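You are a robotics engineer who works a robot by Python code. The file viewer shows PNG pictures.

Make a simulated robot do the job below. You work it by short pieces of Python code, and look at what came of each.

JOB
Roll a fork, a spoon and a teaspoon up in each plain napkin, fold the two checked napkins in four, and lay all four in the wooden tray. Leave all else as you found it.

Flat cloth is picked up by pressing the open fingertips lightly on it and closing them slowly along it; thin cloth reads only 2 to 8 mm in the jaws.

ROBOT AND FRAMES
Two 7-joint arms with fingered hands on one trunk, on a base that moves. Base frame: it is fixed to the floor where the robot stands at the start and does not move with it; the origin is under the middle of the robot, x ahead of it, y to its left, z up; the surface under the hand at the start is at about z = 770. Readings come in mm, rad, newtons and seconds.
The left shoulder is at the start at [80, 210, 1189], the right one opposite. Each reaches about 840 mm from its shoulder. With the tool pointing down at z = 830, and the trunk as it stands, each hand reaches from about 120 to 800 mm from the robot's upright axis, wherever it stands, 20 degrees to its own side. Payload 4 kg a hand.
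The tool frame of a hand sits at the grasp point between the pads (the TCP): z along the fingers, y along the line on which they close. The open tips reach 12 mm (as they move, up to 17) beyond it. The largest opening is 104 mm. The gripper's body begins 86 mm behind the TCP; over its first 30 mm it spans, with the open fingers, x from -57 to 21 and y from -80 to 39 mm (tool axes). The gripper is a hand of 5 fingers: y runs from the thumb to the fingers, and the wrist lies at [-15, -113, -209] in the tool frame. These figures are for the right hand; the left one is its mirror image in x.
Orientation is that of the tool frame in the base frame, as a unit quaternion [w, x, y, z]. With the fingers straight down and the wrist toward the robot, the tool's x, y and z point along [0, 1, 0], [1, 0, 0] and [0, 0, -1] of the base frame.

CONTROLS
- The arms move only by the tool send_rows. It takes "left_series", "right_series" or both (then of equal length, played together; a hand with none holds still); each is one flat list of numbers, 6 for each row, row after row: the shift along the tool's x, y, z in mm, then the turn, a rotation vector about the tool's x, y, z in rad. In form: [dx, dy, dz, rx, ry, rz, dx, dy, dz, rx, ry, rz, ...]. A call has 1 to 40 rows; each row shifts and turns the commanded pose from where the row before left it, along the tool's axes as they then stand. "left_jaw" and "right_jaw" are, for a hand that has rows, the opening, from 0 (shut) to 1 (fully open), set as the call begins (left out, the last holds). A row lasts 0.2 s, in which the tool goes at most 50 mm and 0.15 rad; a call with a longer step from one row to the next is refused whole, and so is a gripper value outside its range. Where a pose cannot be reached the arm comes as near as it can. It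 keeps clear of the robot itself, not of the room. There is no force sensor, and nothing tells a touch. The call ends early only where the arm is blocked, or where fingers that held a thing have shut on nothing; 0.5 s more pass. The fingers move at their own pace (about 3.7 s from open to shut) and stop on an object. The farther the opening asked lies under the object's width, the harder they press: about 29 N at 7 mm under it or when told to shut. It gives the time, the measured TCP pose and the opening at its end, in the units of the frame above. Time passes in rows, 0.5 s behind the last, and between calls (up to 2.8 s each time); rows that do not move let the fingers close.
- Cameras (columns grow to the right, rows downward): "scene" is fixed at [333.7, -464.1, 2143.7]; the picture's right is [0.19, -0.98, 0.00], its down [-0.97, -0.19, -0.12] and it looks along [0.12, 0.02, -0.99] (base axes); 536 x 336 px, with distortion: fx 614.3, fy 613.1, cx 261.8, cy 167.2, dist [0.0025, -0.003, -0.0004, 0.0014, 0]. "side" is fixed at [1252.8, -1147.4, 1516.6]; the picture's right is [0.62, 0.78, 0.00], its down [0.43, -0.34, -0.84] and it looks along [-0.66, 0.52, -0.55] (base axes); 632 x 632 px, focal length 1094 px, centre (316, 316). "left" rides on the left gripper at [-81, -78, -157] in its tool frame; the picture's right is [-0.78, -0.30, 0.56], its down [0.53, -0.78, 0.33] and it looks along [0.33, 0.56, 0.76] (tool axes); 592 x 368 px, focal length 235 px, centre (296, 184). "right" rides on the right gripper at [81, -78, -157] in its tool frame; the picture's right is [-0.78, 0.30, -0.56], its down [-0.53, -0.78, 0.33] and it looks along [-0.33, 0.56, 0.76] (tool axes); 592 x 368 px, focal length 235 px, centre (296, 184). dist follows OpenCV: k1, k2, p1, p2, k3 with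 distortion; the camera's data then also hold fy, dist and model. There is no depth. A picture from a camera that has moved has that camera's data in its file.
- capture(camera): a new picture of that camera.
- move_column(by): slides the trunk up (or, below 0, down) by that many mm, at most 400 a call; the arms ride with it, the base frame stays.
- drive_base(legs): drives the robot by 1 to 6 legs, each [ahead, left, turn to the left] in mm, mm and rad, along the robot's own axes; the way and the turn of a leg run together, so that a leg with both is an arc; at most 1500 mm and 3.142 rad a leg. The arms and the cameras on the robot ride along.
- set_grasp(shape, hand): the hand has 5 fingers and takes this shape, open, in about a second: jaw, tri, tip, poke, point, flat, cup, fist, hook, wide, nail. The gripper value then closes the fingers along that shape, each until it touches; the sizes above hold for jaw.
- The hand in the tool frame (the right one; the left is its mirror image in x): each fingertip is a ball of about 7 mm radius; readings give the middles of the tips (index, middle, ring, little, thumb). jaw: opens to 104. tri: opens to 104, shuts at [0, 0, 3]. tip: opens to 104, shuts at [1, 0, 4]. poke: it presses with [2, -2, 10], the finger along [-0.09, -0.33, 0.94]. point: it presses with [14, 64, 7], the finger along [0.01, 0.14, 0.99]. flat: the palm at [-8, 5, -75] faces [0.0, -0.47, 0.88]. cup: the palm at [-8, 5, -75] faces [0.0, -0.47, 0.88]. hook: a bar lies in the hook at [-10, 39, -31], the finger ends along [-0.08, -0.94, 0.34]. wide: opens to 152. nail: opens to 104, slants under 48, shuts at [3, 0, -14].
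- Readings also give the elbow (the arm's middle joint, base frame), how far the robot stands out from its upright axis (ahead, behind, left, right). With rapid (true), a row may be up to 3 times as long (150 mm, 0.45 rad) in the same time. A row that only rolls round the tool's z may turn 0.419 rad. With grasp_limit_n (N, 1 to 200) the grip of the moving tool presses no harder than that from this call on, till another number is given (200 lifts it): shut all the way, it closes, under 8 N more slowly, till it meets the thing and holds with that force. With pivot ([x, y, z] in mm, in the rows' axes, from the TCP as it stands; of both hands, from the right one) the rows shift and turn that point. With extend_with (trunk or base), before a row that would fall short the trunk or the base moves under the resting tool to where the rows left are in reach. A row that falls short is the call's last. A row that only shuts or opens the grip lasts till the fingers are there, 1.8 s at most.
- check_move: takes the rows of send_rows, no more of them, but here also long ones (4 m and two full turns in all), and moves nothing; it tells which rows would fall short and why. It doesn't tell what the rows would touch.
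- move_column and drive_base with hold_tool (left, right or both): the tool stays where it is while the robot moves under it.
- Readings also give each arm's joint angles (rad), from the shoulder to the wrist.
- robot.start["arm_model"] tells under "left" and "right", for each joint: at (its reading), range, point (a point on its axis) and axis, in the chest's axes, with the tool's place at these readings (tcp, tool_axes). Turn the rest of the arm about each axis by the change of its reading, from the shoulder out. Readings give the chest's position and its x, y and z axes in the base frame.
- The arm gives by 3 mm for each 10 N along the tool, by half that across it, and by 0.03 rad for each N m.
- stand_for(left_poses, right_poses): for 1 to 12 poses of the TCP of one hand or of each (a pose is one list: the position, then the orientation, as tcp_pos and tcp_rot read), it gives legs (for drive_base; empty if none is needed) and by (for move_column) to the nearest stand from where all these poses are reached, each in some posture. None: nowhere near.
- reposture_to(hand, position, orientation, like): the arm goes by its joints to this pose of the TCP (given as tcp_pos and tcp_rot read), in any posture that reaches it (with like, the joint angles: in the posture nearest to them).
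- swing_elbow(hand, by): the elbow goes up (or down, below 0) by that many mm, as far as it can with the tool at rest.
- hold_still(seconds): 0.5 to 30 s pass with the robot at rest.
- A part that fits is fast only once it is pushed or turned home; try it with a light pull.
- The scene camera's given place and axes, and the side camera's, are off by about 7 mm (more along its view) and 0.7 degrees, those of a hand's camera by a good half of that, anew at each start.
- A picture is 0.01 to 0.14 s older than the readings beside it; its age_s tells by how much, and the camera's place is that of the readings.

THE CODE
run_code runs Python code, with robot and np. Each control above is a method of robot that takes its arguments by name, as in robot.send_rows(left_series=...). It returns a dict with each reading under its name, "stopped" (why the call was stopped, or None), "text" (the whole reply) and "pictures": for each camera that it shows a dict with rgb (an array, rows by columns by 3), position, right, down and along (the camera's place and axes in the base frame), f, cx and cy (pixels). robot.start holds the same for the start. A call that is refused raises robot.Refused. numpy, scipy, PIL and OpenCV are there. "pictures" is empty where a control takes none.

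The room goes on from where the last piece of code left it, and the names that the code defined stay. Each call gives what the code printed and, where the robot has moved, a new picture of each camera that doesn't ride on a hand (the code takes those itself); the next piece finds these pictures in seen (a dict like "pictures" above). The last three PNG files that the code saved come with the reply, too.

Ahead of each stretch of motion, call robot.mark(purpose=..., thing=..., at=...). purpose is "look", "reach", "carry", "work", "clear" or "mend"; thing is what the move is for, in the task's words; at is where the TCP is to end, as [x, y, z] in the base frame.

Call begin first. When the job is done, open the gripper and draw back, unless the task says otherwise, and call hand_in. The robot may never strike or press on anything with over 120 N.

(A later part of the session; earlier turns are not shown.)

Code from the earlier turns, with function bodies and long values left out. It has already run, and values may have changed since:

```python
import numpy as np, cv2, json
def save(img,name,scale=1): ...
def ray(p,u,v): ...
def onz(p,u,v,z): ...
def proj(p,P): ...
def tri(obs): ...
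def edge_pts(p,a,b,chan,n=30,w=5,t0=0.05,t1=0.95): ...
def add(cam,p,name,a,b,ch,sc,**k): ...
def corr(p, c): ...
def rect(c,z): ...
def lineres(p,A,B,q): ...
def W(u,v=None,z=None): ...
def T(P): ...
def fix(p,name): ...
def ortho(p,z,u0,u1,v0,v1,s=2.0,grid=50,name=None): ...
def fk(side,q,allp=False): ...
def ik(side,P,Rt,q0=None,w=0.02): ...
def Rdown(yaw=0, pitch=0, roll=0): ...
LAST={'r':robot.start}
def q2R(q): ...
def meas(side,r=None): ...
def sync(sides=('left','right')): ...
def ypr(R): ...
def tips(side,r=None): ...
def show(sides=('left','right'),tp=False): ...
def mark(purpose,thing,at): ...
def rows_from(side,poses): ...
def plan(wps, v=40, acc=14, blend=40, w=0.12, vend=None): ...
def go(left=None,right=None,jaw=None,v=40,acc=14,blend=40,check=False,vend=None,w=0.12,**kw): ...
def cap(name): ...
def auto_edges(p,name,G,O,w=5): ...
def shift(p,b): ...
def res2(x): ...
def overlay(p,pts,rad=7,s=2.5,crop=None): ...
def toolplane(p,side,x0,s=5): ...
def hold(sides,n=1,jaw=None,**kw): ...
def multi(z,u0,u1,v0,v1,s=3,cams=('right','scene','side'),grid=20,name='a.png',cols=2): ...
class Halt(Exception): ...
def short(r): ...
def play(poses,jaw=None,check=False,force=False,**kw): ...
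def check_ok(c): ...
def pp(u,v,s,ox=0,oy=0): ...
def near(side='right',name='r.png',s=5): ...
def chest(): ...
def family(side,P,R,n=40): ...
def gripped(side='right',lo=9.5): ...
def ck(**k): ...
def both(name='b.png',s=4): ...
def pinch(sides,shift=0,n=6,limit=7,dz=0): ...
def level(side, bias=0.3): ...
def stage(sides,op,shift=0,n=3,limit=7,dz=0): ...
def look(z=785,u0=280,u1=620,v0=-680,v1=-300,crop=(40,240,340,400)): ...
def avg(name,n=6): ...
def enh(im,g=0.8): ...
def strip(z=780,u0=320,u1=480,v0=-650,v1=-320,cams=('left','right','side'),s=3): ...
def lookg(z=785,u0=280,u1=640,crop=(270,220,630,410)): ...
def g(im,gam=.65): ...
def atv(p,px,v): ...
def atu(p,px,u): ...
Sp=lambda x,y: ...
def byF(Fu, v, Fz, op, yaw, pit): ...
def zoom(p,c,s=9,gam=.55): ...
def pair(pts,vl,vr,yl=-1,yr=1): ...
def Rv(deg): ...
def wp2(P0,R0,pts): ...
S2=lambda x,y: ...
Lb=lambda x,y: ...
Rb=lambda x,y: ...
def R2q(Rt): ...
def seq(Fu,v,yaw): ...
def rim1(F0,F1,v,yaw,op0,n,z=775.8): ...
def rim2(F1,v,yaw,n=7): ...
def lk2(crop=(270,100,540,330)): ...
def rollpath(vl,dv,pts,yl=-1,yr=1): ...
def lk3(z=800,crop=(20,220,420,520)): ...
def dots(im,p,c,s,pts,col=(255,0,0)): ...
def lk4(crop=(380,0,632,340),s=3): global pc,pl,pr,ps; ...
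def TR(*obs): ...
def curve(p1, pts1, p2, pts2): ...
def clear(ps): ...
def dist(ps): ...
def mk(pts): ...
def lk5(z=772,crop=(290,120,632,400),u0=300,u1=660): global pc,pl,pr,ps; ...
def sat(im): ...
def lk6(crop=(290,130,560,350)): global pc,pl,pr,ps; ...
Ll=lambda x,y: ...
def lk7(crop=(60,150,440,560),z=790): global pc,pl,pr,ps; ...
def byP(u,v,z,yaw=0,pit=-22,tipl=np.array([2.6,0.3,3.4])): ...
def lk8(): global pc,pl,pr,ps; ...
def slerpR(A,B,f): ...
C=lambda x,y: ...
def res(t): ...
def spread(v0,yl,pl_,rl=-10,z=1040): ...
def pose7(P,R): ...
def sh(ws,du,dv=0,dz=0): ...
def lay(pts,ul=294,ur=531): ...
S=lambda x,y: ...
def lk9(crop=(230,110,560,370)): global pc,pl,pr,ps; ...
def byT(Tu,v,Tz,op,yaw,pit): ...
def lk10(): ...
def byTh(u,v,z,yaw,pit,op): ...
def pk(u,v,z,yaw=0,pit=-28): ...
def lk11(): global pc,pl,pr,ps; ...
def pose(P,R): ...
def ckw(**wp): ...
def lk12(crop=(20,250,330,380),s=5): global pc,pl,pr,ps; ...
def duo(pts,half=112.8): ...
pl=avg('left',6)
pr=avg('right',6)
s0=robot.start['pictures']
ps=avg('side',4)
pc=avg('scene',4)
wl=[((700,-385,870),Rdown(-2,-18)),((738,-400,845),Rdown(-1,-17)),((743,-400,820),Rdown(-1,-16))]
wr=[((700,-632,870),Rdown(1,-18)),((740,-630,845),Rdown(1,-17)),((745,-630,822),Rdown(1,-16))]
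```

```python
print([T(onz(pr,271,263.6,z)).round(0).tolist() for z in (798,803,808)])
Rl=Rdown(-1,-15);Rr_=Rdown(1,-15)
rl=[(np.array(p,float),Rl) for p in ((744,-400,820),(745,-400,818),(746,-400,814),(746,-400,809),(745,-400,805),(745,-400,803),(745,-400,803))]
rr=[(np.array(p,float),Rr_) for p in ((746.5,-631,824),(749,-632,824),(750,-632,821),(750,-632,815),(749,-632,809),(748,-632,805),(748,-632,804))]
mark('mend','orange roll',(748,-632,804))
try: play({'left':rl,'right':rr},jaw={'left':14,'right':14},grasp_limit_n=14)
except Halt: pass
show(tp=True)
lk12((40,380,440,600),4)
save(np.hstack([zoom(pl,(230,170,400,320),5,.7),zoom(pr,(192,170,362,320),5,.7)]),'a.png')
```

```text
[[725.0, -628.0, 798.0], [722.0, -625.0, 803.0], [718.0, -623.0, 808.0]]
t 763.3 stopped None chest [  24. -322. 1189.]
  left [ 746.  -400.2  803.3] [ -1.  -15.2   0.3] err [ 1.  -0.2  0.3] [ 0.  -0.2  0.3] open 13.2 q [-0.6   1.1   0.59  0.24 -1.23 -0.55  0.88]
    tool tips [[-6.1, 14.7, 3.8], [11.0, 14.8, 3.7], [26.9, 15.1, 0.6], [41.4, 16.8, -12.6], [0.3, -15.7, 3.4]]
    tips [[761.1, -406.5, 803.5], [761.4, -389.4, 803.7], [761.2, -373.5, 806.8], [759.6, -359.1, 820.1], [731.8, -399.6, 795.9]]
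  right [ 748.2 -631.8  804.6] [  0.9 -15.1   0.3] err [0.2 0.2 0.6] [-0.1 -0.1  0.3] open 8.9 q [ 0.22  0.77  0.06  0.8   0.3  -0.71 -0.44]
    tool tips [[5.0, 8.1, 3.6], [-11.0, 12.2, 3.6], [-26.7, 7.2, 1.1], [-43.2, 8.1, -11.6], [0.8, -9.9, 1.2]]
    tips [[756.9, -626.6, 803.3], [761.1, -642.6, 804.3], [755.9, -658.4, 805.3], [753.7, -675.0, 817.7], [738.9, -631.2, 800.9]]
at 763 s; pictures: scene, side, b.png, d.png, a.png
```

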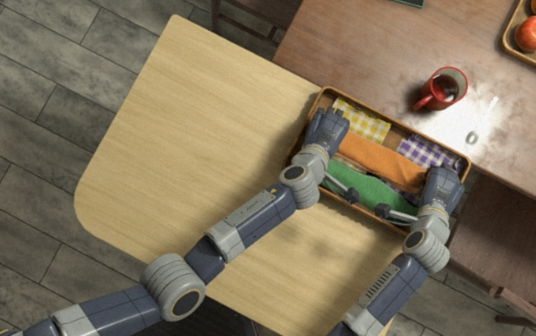

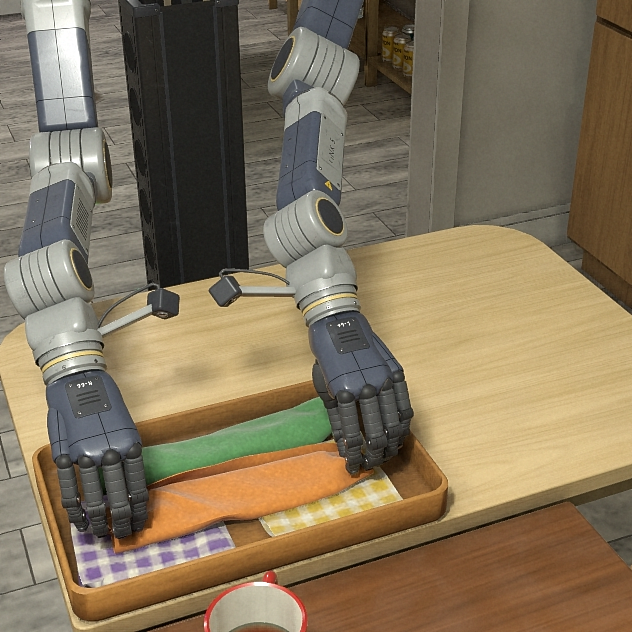

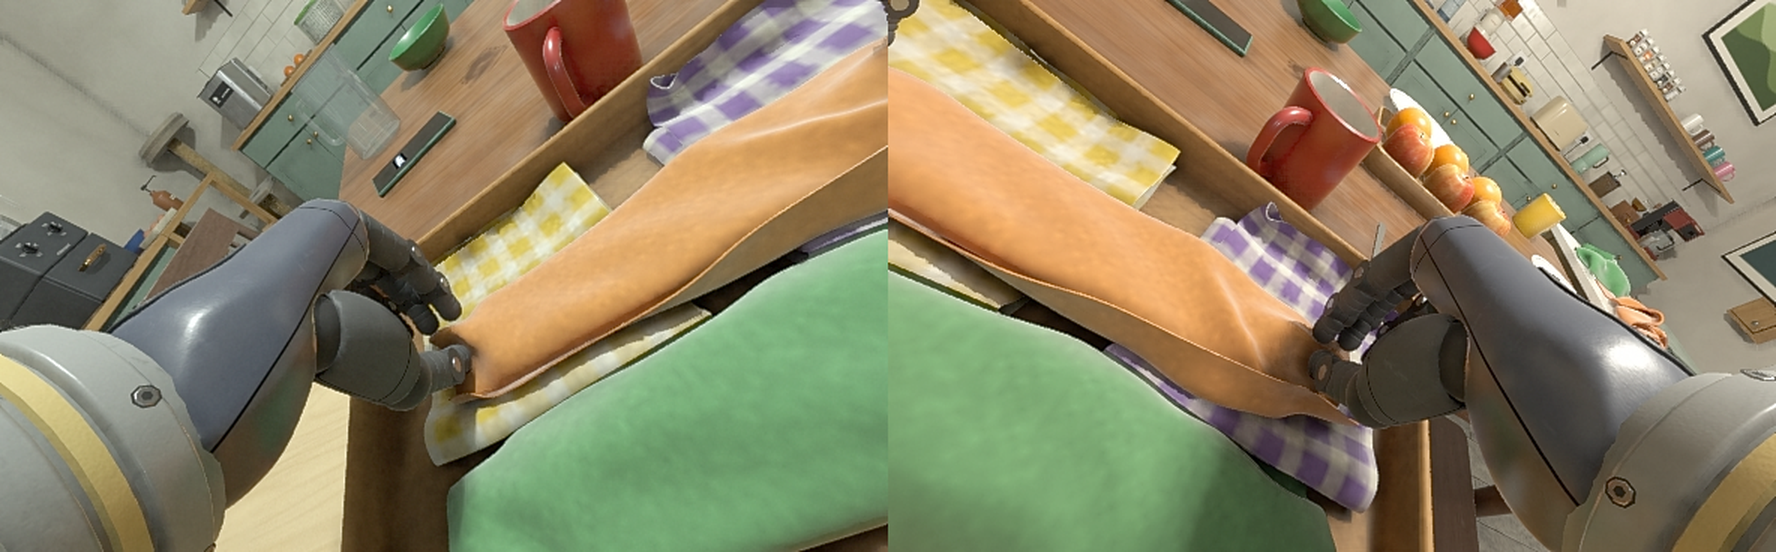

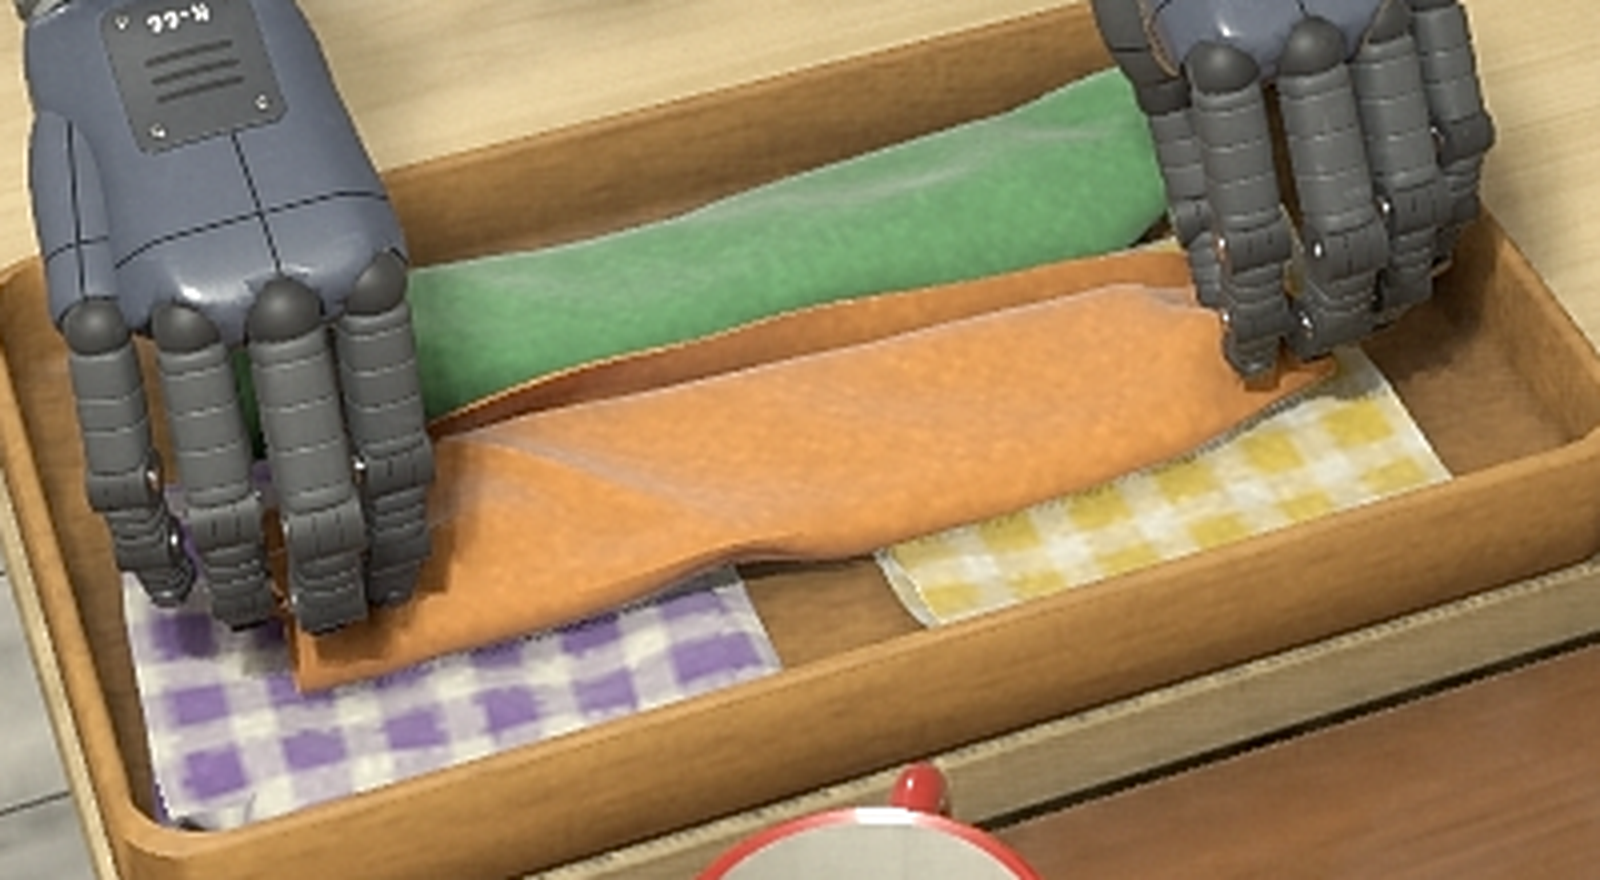

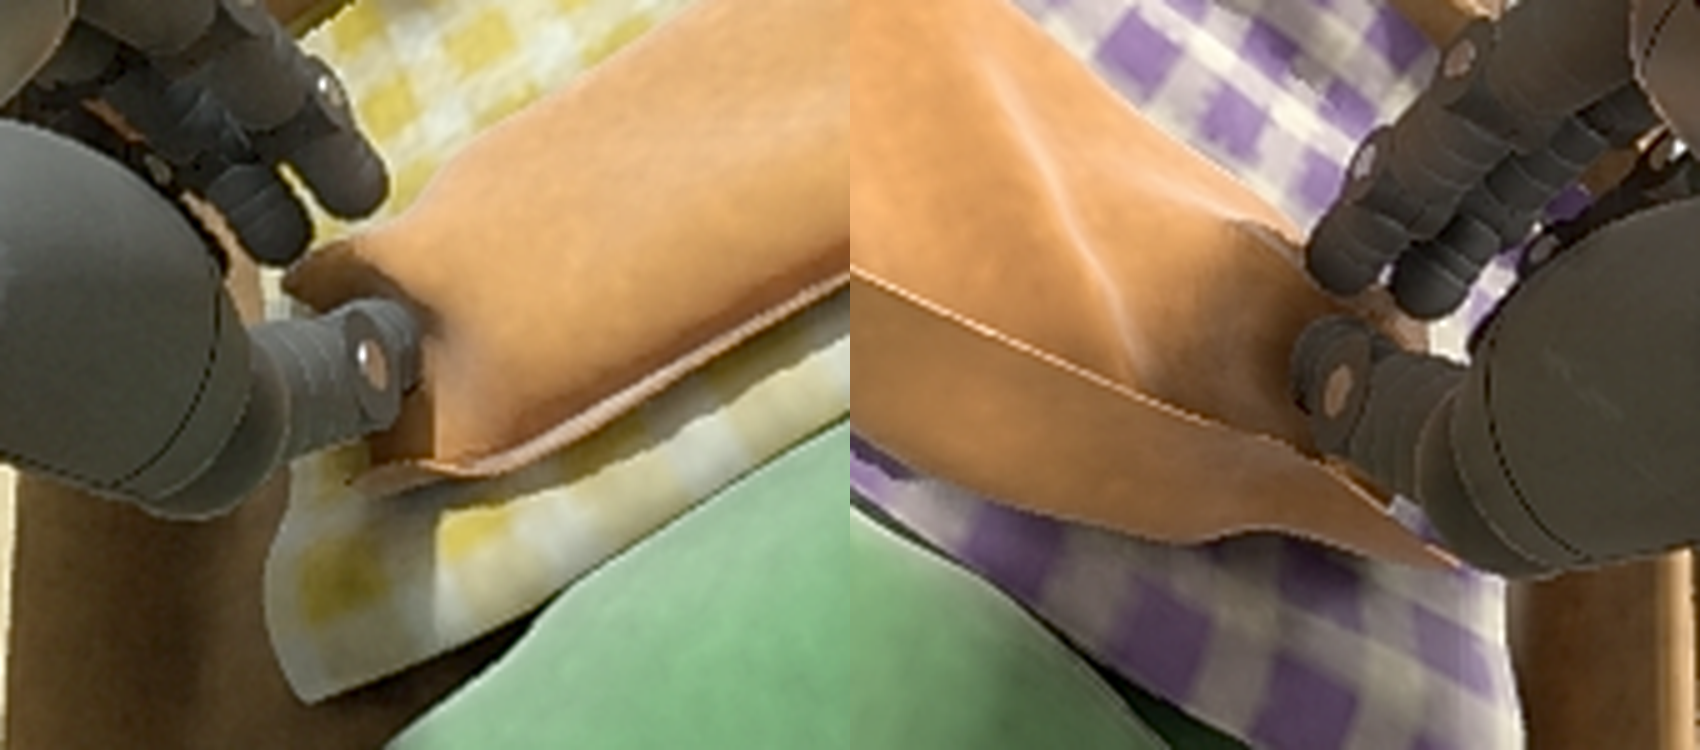

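```python
mark('mend','orange roll',(748,-632,804))
r=robot.move_column(by=-150,hold_tool='both');LAST['r']=r;print(r['stopped'])
show(tp=True);sync()
print(r['left_elbow'],r['right_elbow'])
ckw(left=[((748,-400,805),Rdown(-5,-2)),((748,-400,797),Rdown(-5,-2)),((800,-400,860),Rdown(-5,-20))])
ckw(right=[((754,-631,805),Rdown(1,-2)),((754,-631,797),Rdown(1,-2)),((800,-630,860),Rdown(1,-20))])
lk12((40,380,440,600),4)
save(np.hstack([zoom(pl,(230,120,400,320),5,.7),zoom(pr,(192,120,362,320),5,.7)]),'a.png')
```

```text
None
t 766.1 stopped None chest [  24. -322. 1038.]
  left [ 745.  -399.7  804.2] [ -1.  -15.2   0.2] err [0.  0.3 1.2] [ 0.  -0.2  0.2] open 13.3 q [-0.76  1.22  0.78  0.67 -1.03 -0.84  0.37]
    tool tips [[-6.1, 14.7, 3.8], [11.0, 14.8, 3.7], [26.9, 15.1, 0.6], [41.4, 16.8, -12.6], [0.3, -15.7, 3.4]]
    tips [[760.1, -406.0, 804.4], [760.5, -388.9, 804.5], [760.2, -373.0, 807.7], [758.7, -358.6, 820.9], [730.8, -399.1, 796.8]]
  right [ 748.3 -631.2  805.1] [  0.9 -15.1   0.3] err [0.3 0.8 1.1] [-0.1 -0.1  0.3] open 7.6 q [ 0.22  0.92  0.05  1.06  0.21 -1.1  -0.29]
    tool tips [[5.5, 8.6, 4.0], [-11.1, 10.9, 3.1], [-26.8, 4.5, 0.1], [-43.3, 7.2, -11.7], [-0.1, -11.6, 3.4]]
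    tips [[757.6, -625.6, 803.5], [759.9, -642.1, 804.9], [753.2, -658.0, 806.0], [753.0, -674.5, 818.0], [738.0, -631.5, 798.8]]
[194.0, -378.0, 921.0] [150.0, -646.0, 841.0]
['every row is in reach']
['every row is in reach']
at 766 s; pictures: scene, side, b.png, d.png, a.png
```

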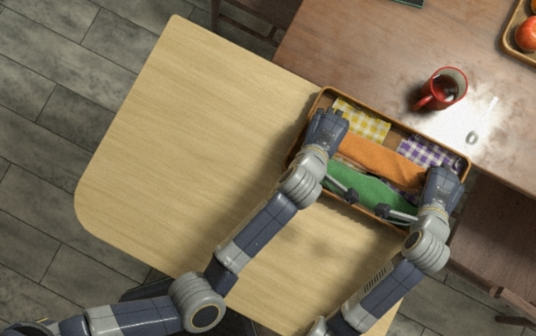

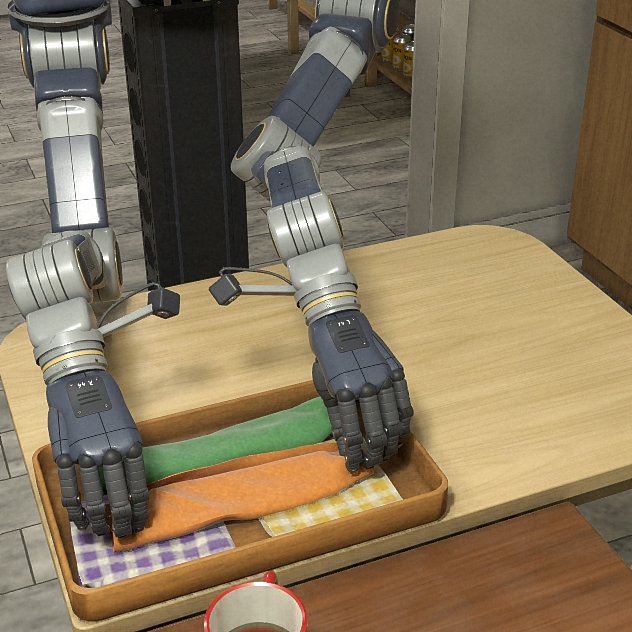

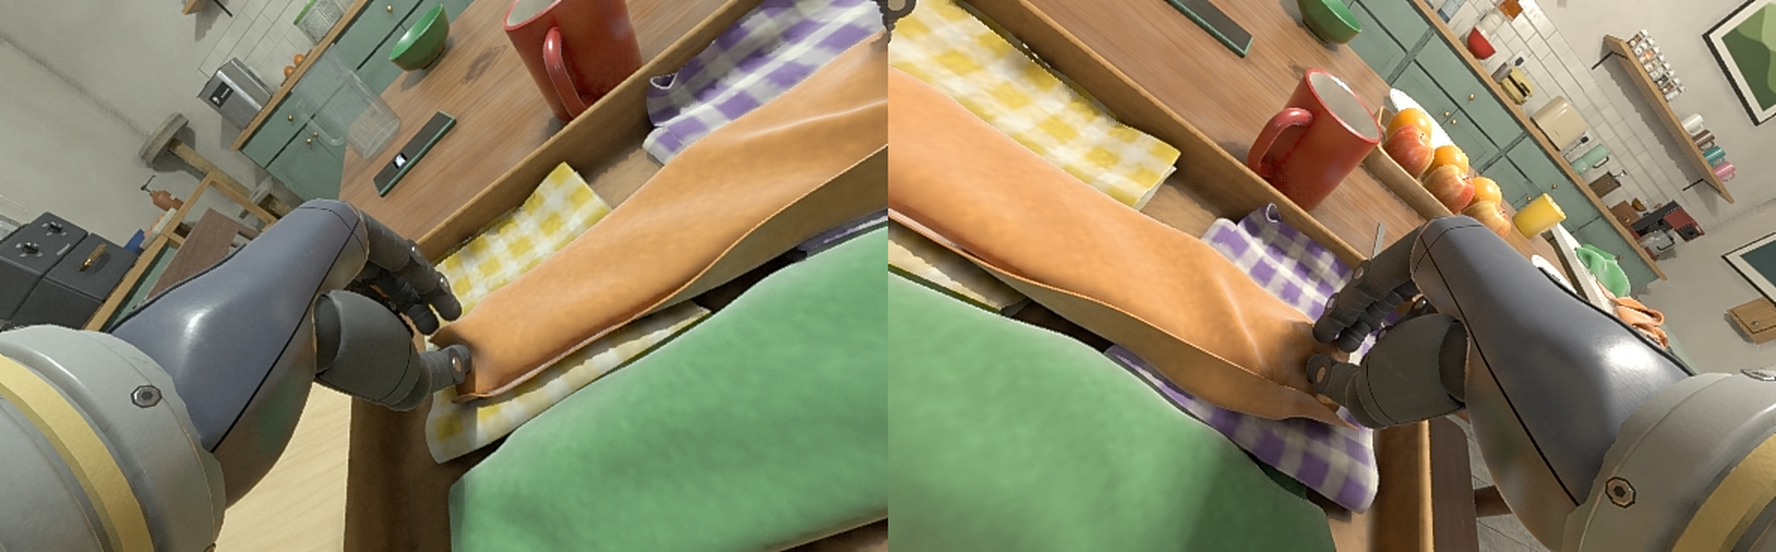

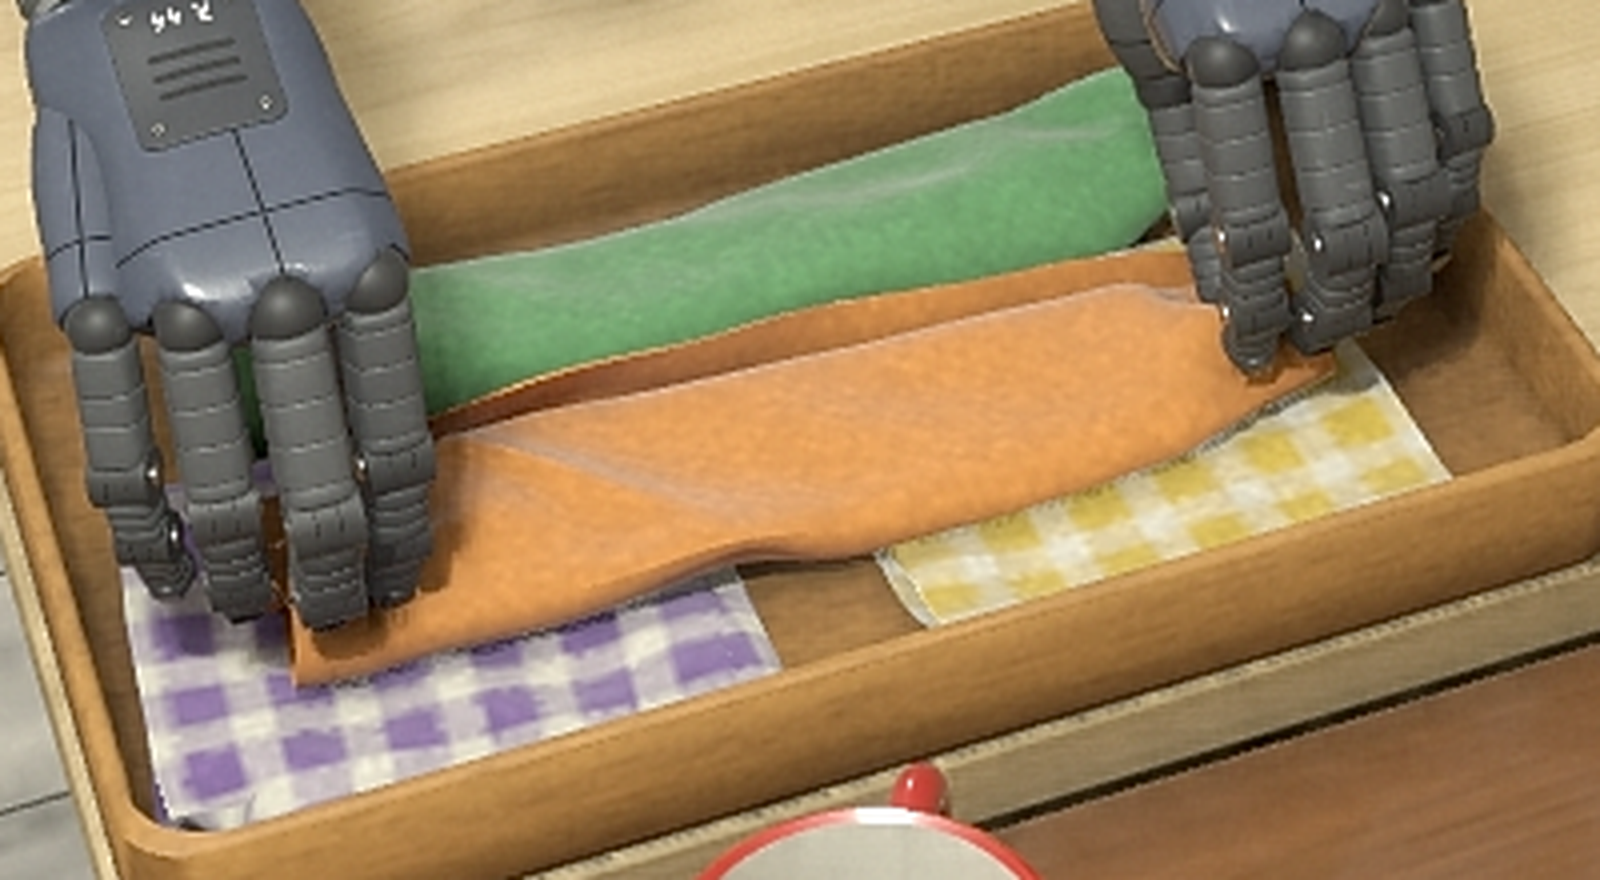

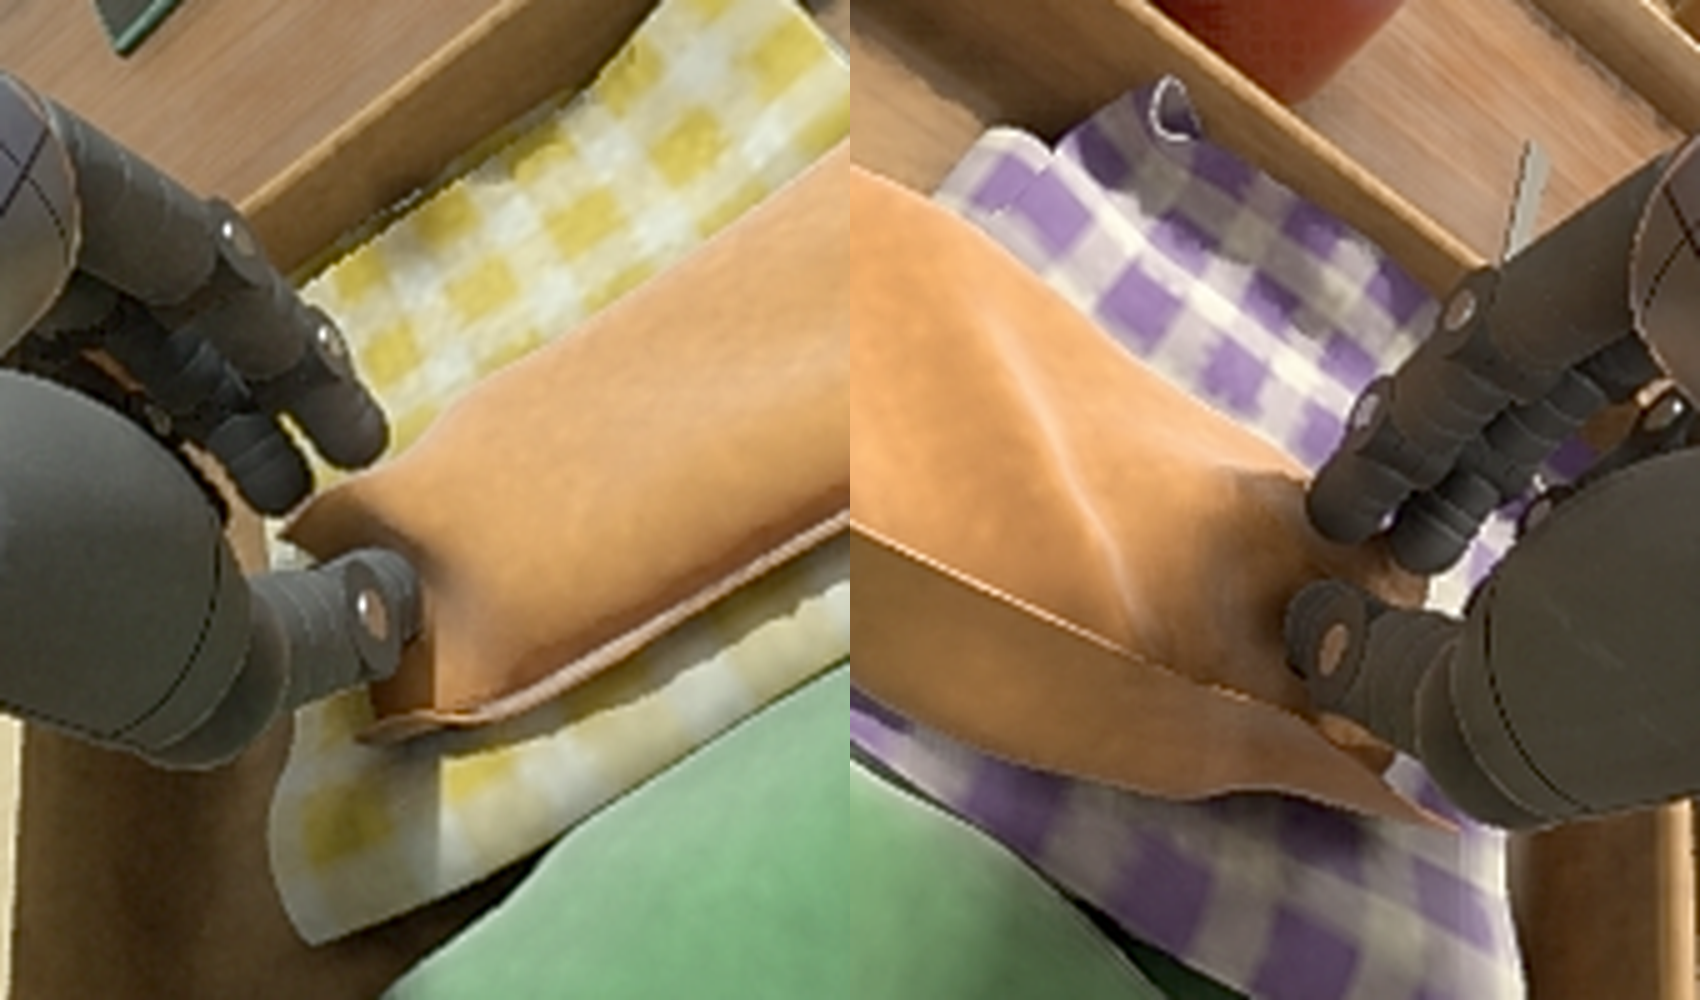

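```python
def sc(u,v,z): return (pc,tuple(np.ravel(proj(pc,W((u,v,z))))))
for px,o in (((1140,310),(790,-580)),((1235,370),(787,-603)),((1320,435),(784,-626))):
    print('purple',TR((pr,(192+(px[0]-850)/5,120+px[1]/5)),sc(*o,798)))
im=ortho(pc,786,740,830,-700,-350,4.5,name='a.png',grid=10)
a=ortho(pl,784,740,830,-520,-350,4.5,grid=10);b=ortho(pr,784,740,830,-700,-520,4.5,grid=10)
c=ortho(ps,784,740,830,-700,-350,4.5,grid=10)
im=ortho(pc,784,740,830,-700,-350,4.5,grid=10)
w=min(im.shape[1],a.shape[1]+b.shape[1])
save(np.vstack([im[:,:w],np.hstack([a,b])[:,:w],c[:,:w]]),'a.png')
```

```text
purple (array([ 795.2, -584.9,  777.2]), [1.5, 1.5])
purple (array([ 790.8, -606.5,  782.2]), [0.6, 0.6])
purple (array([ 787.9, -628.6,  782.8]), [0.5, 0.5])
at 766 s; pictures: a.png
```

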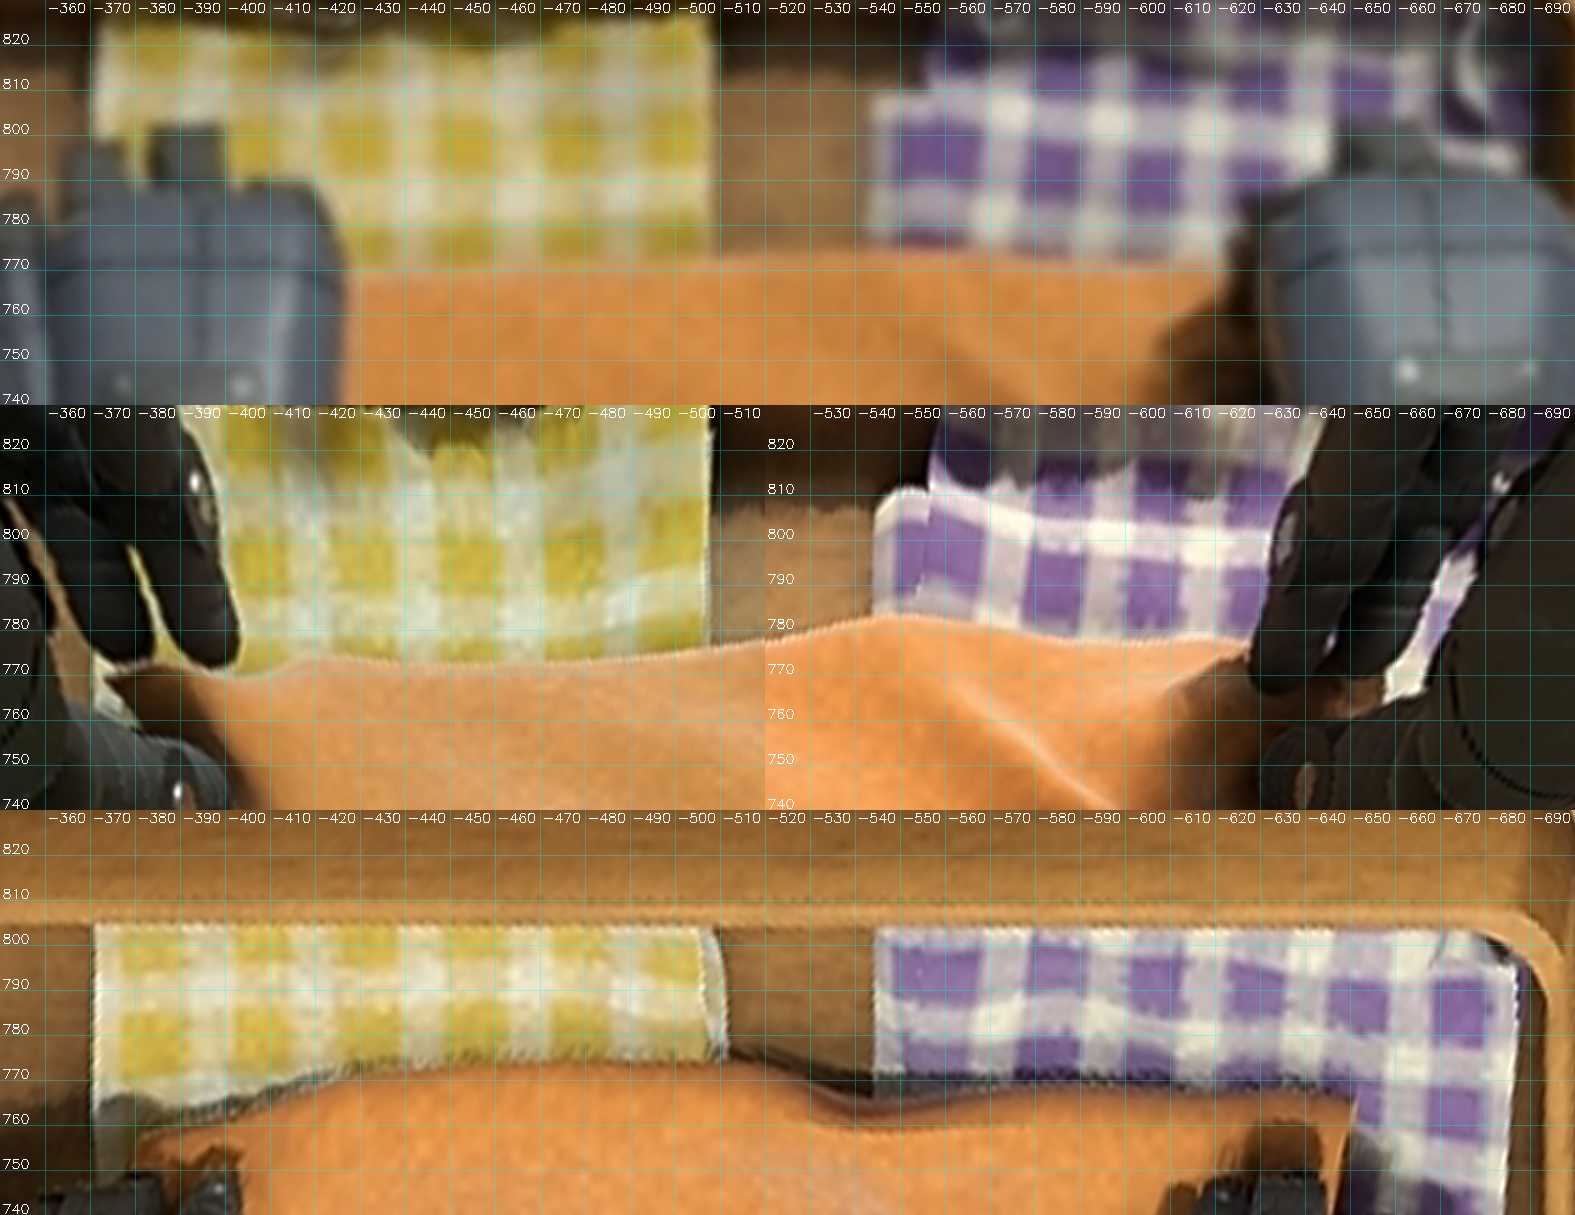

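```python
wl=[((747,-400,804),Rdown(-3,-7)),((749,-400,803),Rdown(-4,-1.5)),((749,-400,795.8),Rdown(-4,-1))]
wr=[((751,-631,806),Rdown(1,-7)),((754,-631,805),Rdown(1,-1.5)),((754,-631,795.8),Rdown(1,-1))]
ps_=plan(dict(left=wl[:2],right=wr[:2]),v=4,acc=4,blend=0,w=0.035)
print(len(ps_['left']),clear(ps_).min())
mark('mend','orange roll',(754,-631,796))
try:
    play(ps_,jaw={'left':46,'right':50})
    show(tp=True)
    go(left=wl[2:],right=wr[2:],v=4,acc=3)
except Halt: pass
show(tp=True)
lk12((40,380,440,600),4)
save(np.hstack([zoom(pl,(230,140,400,320),5,.7),zoom(pr,(192,140,362,320),5,.7)]),'a.png')
```

```text
7 26.0
t 768.0 stopped None chest [  24. -322. 1038.]
  left [ 750.  -400.2  802.4] [-4.  -1.6  0.1] err [ 1.  -0.2 -0.6] [ 0.  -0.1  0.1] open 45.5 q [-0.54  1.45  0.78  0.2  -1.03 -0.96  0.4 ]
    tool tips [[-6.2, 30.2, 3.8], [11.3, 31.0, 3.8], [26.8, 31.3, 0.5], [42.6, 33.3, -11.6], [-0.2, -31.0, 2.8]]
    tips [[779.8, -408.5, 799.4], [781.8, -391.1, 799.5], [783.1, -375.6, 802.8], [785.8, -360.0, 815.0], [719.1, -398.2, 798.7]]
  right [ 753.6 -631.6  804.6] [ 1.1 -1.4 -0.1] err [-0.4 -0.6 -0.4] [ 0.1  0.1 -0.1] open 48.5 q [ 0.22  1.15  0.01  0.76  0.14 -1.25 -0.24]
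    tool tips [[6.4, 31.9, 3.9], [-11.6, 31.4, 3.4], [-27.9, 32.4, 0.6], [-43.9, 34.0, -12.3], [-0.2, -32.3, 4.3]]
    tips [[785.5, -624.6, 801.5], [785.3, -642.6, 802.0], [786.6, -658.9, 804.8], [788.2, -674.8, 817.8], [721.5, -632.4, 799.5]]
t 768.9 stopped None chest [  24. -322. 1038.]
  left [ 750.  -400.1  794.5] [-3.9 -0.9 -0.1] err [ 1.  -0.1 -1.3] [ 0.1  0.1 -0.1] open 45.4 q [-0.52  1.46  0.78  0.15 -1.03 -0.95  0.43]
    tool tips [[-6.2, 30.2, 3.8], [11.3, 31.0, 3.8], [26.8, 31.3, 0.5], [42.6, 33.3, -11.6], [0.3, -29.7, 3.0]]
    tips [[779.7, -408.3, 791.2], [781.7, -390.9, 791.2], [783.0, -375.5, 794.5], [785.9, -359.8, 806.6], [720.4, -397.8, 791.0]]
  right [ 753.9 -632.   794.8] [ 1.1 -1.  -0.4] err [-0.1 -1.  -1. ] [ 0.1  0.  -0.4] open 48.6 q [ 0.22  1.14  0.01  0.74  0.14 -1.23 -0.24]
    tool tips [[6.4, 31.9, 3.9], [-11.6, 31.4, 3.4], [-27.9, 32.4, 0.6], [-43.9, 34.0, -12.3], [-0.2, -32.3, 4.3]]
    tips [[785.7, -625.0, 791.4], [785.5, -643.0, 792.0], [786.8, -659.3, 795.0], [788.5, -675.2, 808.0], [721.7, -632.9, 789.9]]
at 769 s; pictures: scene, side, b.png, d.png, a.png
```

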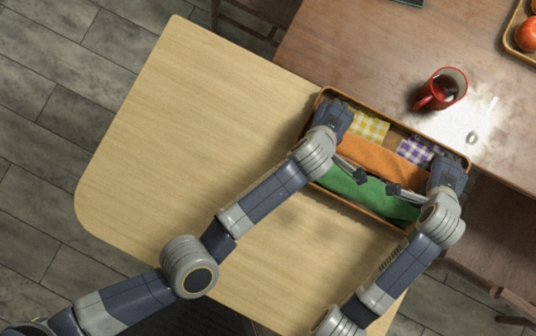

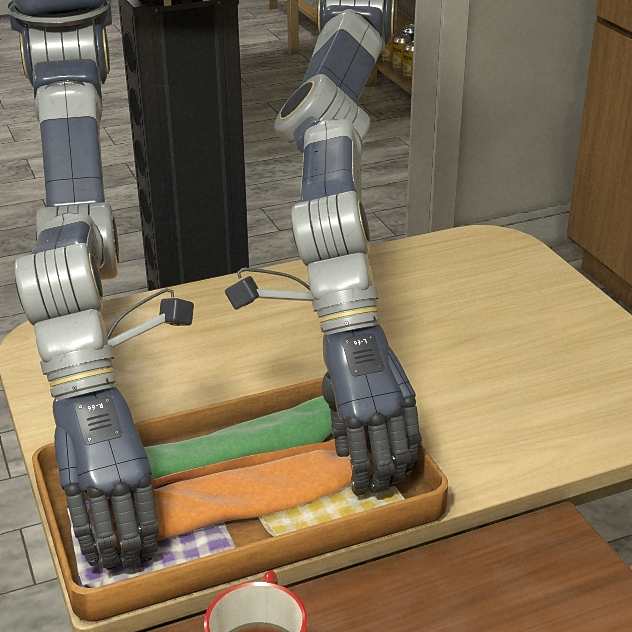

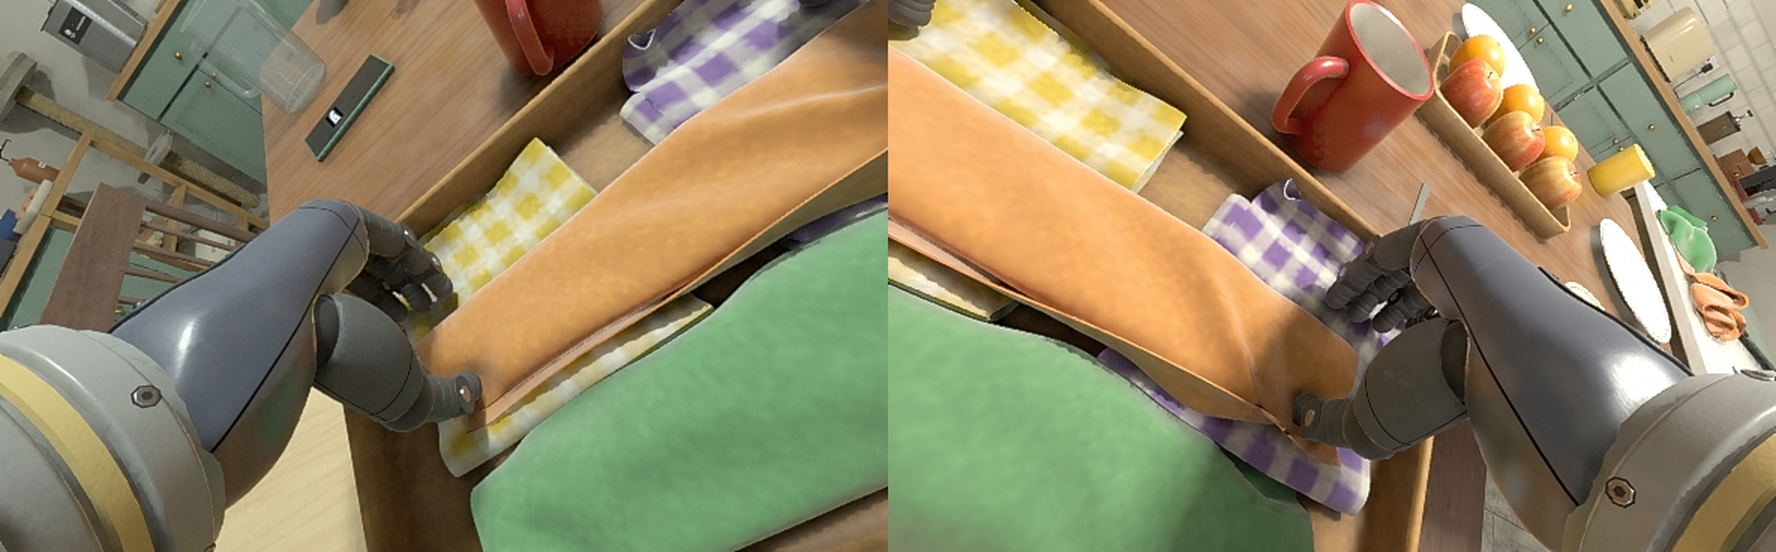

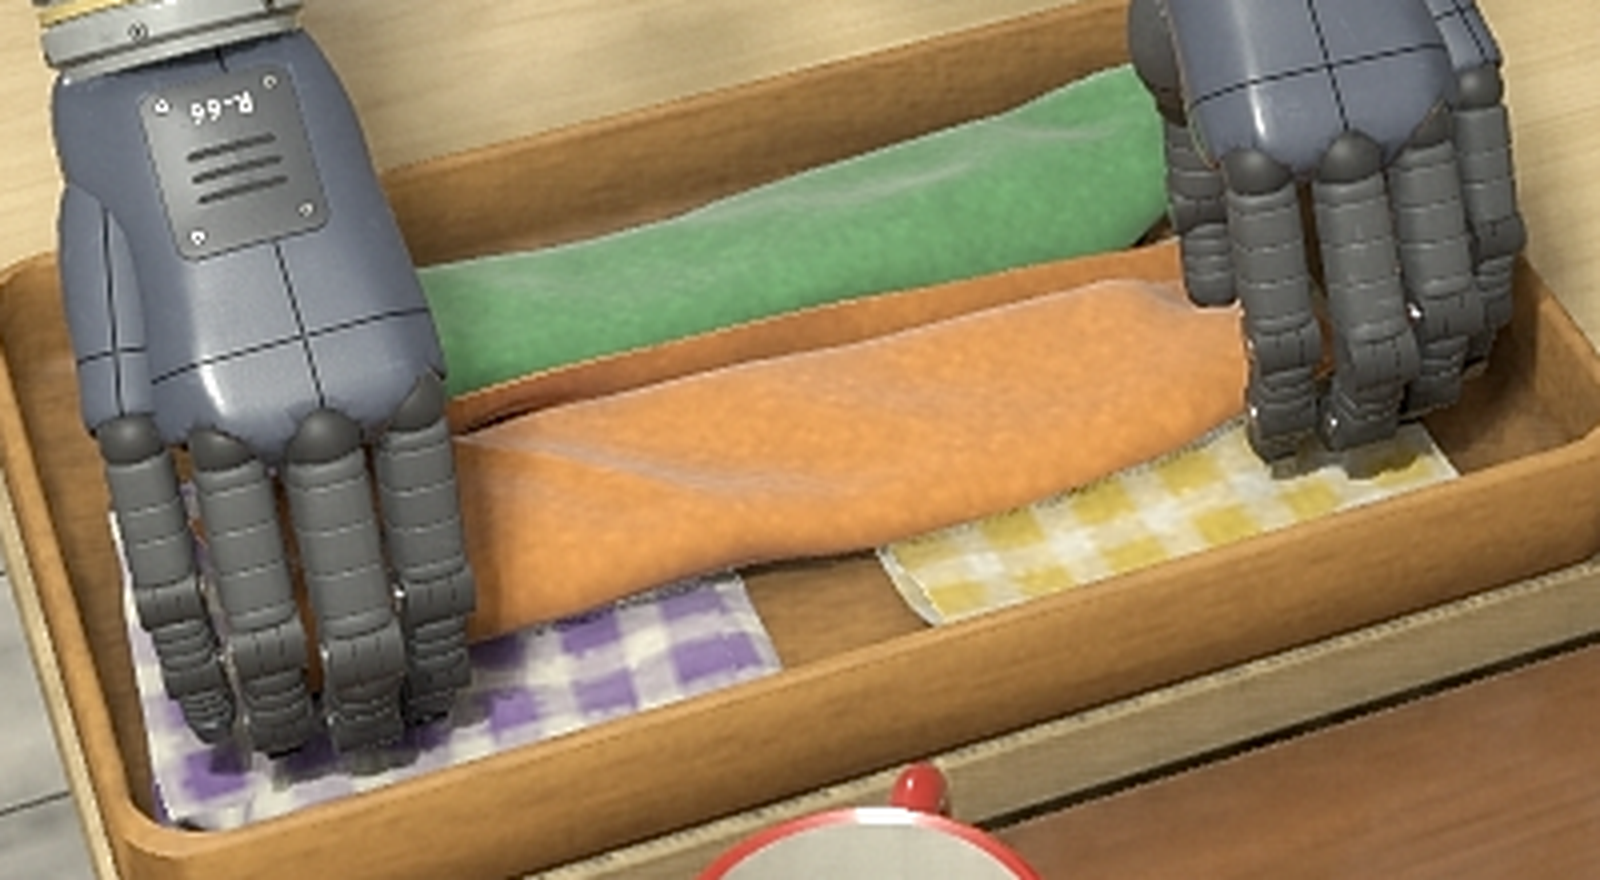

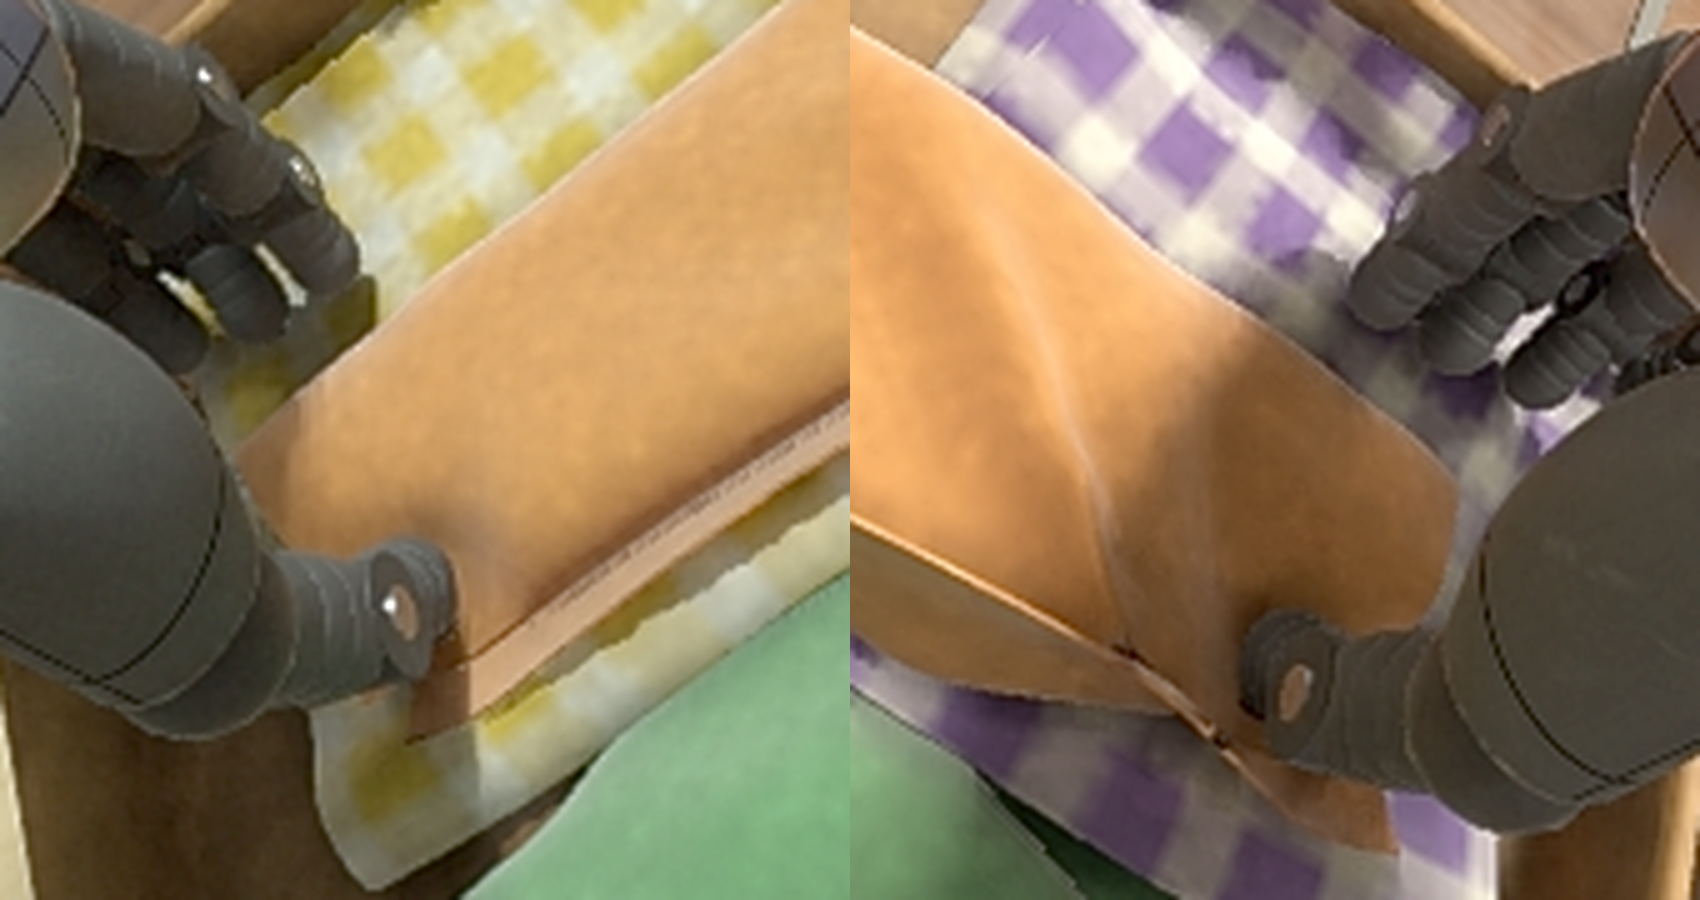

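```python
f=np.array([0.15,0.33,0.5,0.66,0.8,0.92,1,1,1,1])
rl=[(np.array([749-13*a,-400,796.9]),Rdown(-4,-1)) for a in f]
rr=[(np.array([754-15*a,-631,797.0]),Rdown(1,-1)) for a in f]
mark('mend','orange roll',(739,-631,797))
try: play({'left':rl,'right':rr},jaw={'left':0,'right':0},grasp_limit_n=14)
except Halt: pass
show(tp=True)
lk12((40,380,440,600),4)
save(np.hstack([zoom(pl,(230,140,400,320),5,.7),zoom(pr,(192,140,362,320),5,.7)]),'a.png')
```

```text
t 771.4 stopped None chest [  24. -322. 1038.]
  left [ 736.4 -400.1  797. ] [-4.  -1.  -0.1] err [ 0.4 -0.1  0.1] [ 0.   0.  -0.1] open 0.0 q [-0.61  1.39  0.81  0.36 -0.99 -1.    0.33]
    tool tips [[-7.2, 5.8, 5.7], [11.7, 4.2, 5.7], [26.3, 0.6, 0.9], [43.6, 2.3, -12.0], [-0.5, -7.9, 3.7]]
    tips [[741.8, -407.7, 791.4], [741.5, -388.7, 791.3], [738.9, -373.9, 796.0], [741.5, -356.7, 808.9], [728.6, -400.0, 793.2]]
  right [ 738.8 -631.8  796.5] [ 1.  -1.  -0.4] err [-0.2 -0.8 -0.5] [ 0.   0.  -0.4] open 0.0 q [ 0.22  1.09  0.01  0.85  0.14 -1.28 -0.24]
    tool tips [[5.4, 6.2, 5.3], [-11.2, 3.7, 4.4], [-28.3, 0.3, 0.3], [-42.5, 2.0, -11.7], [-0.1, -9.2, 4.4]]
    tips [[745.0, -626.3, 791.3], [742.8, -643.0, 792.2], [739.6, -660.1, 796.4], [741.4, -674.2, 808.5], [729.7, -632.1, 791.9]]
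at 773 s; pictures: scene, side, b.png, d.png, a.png
```

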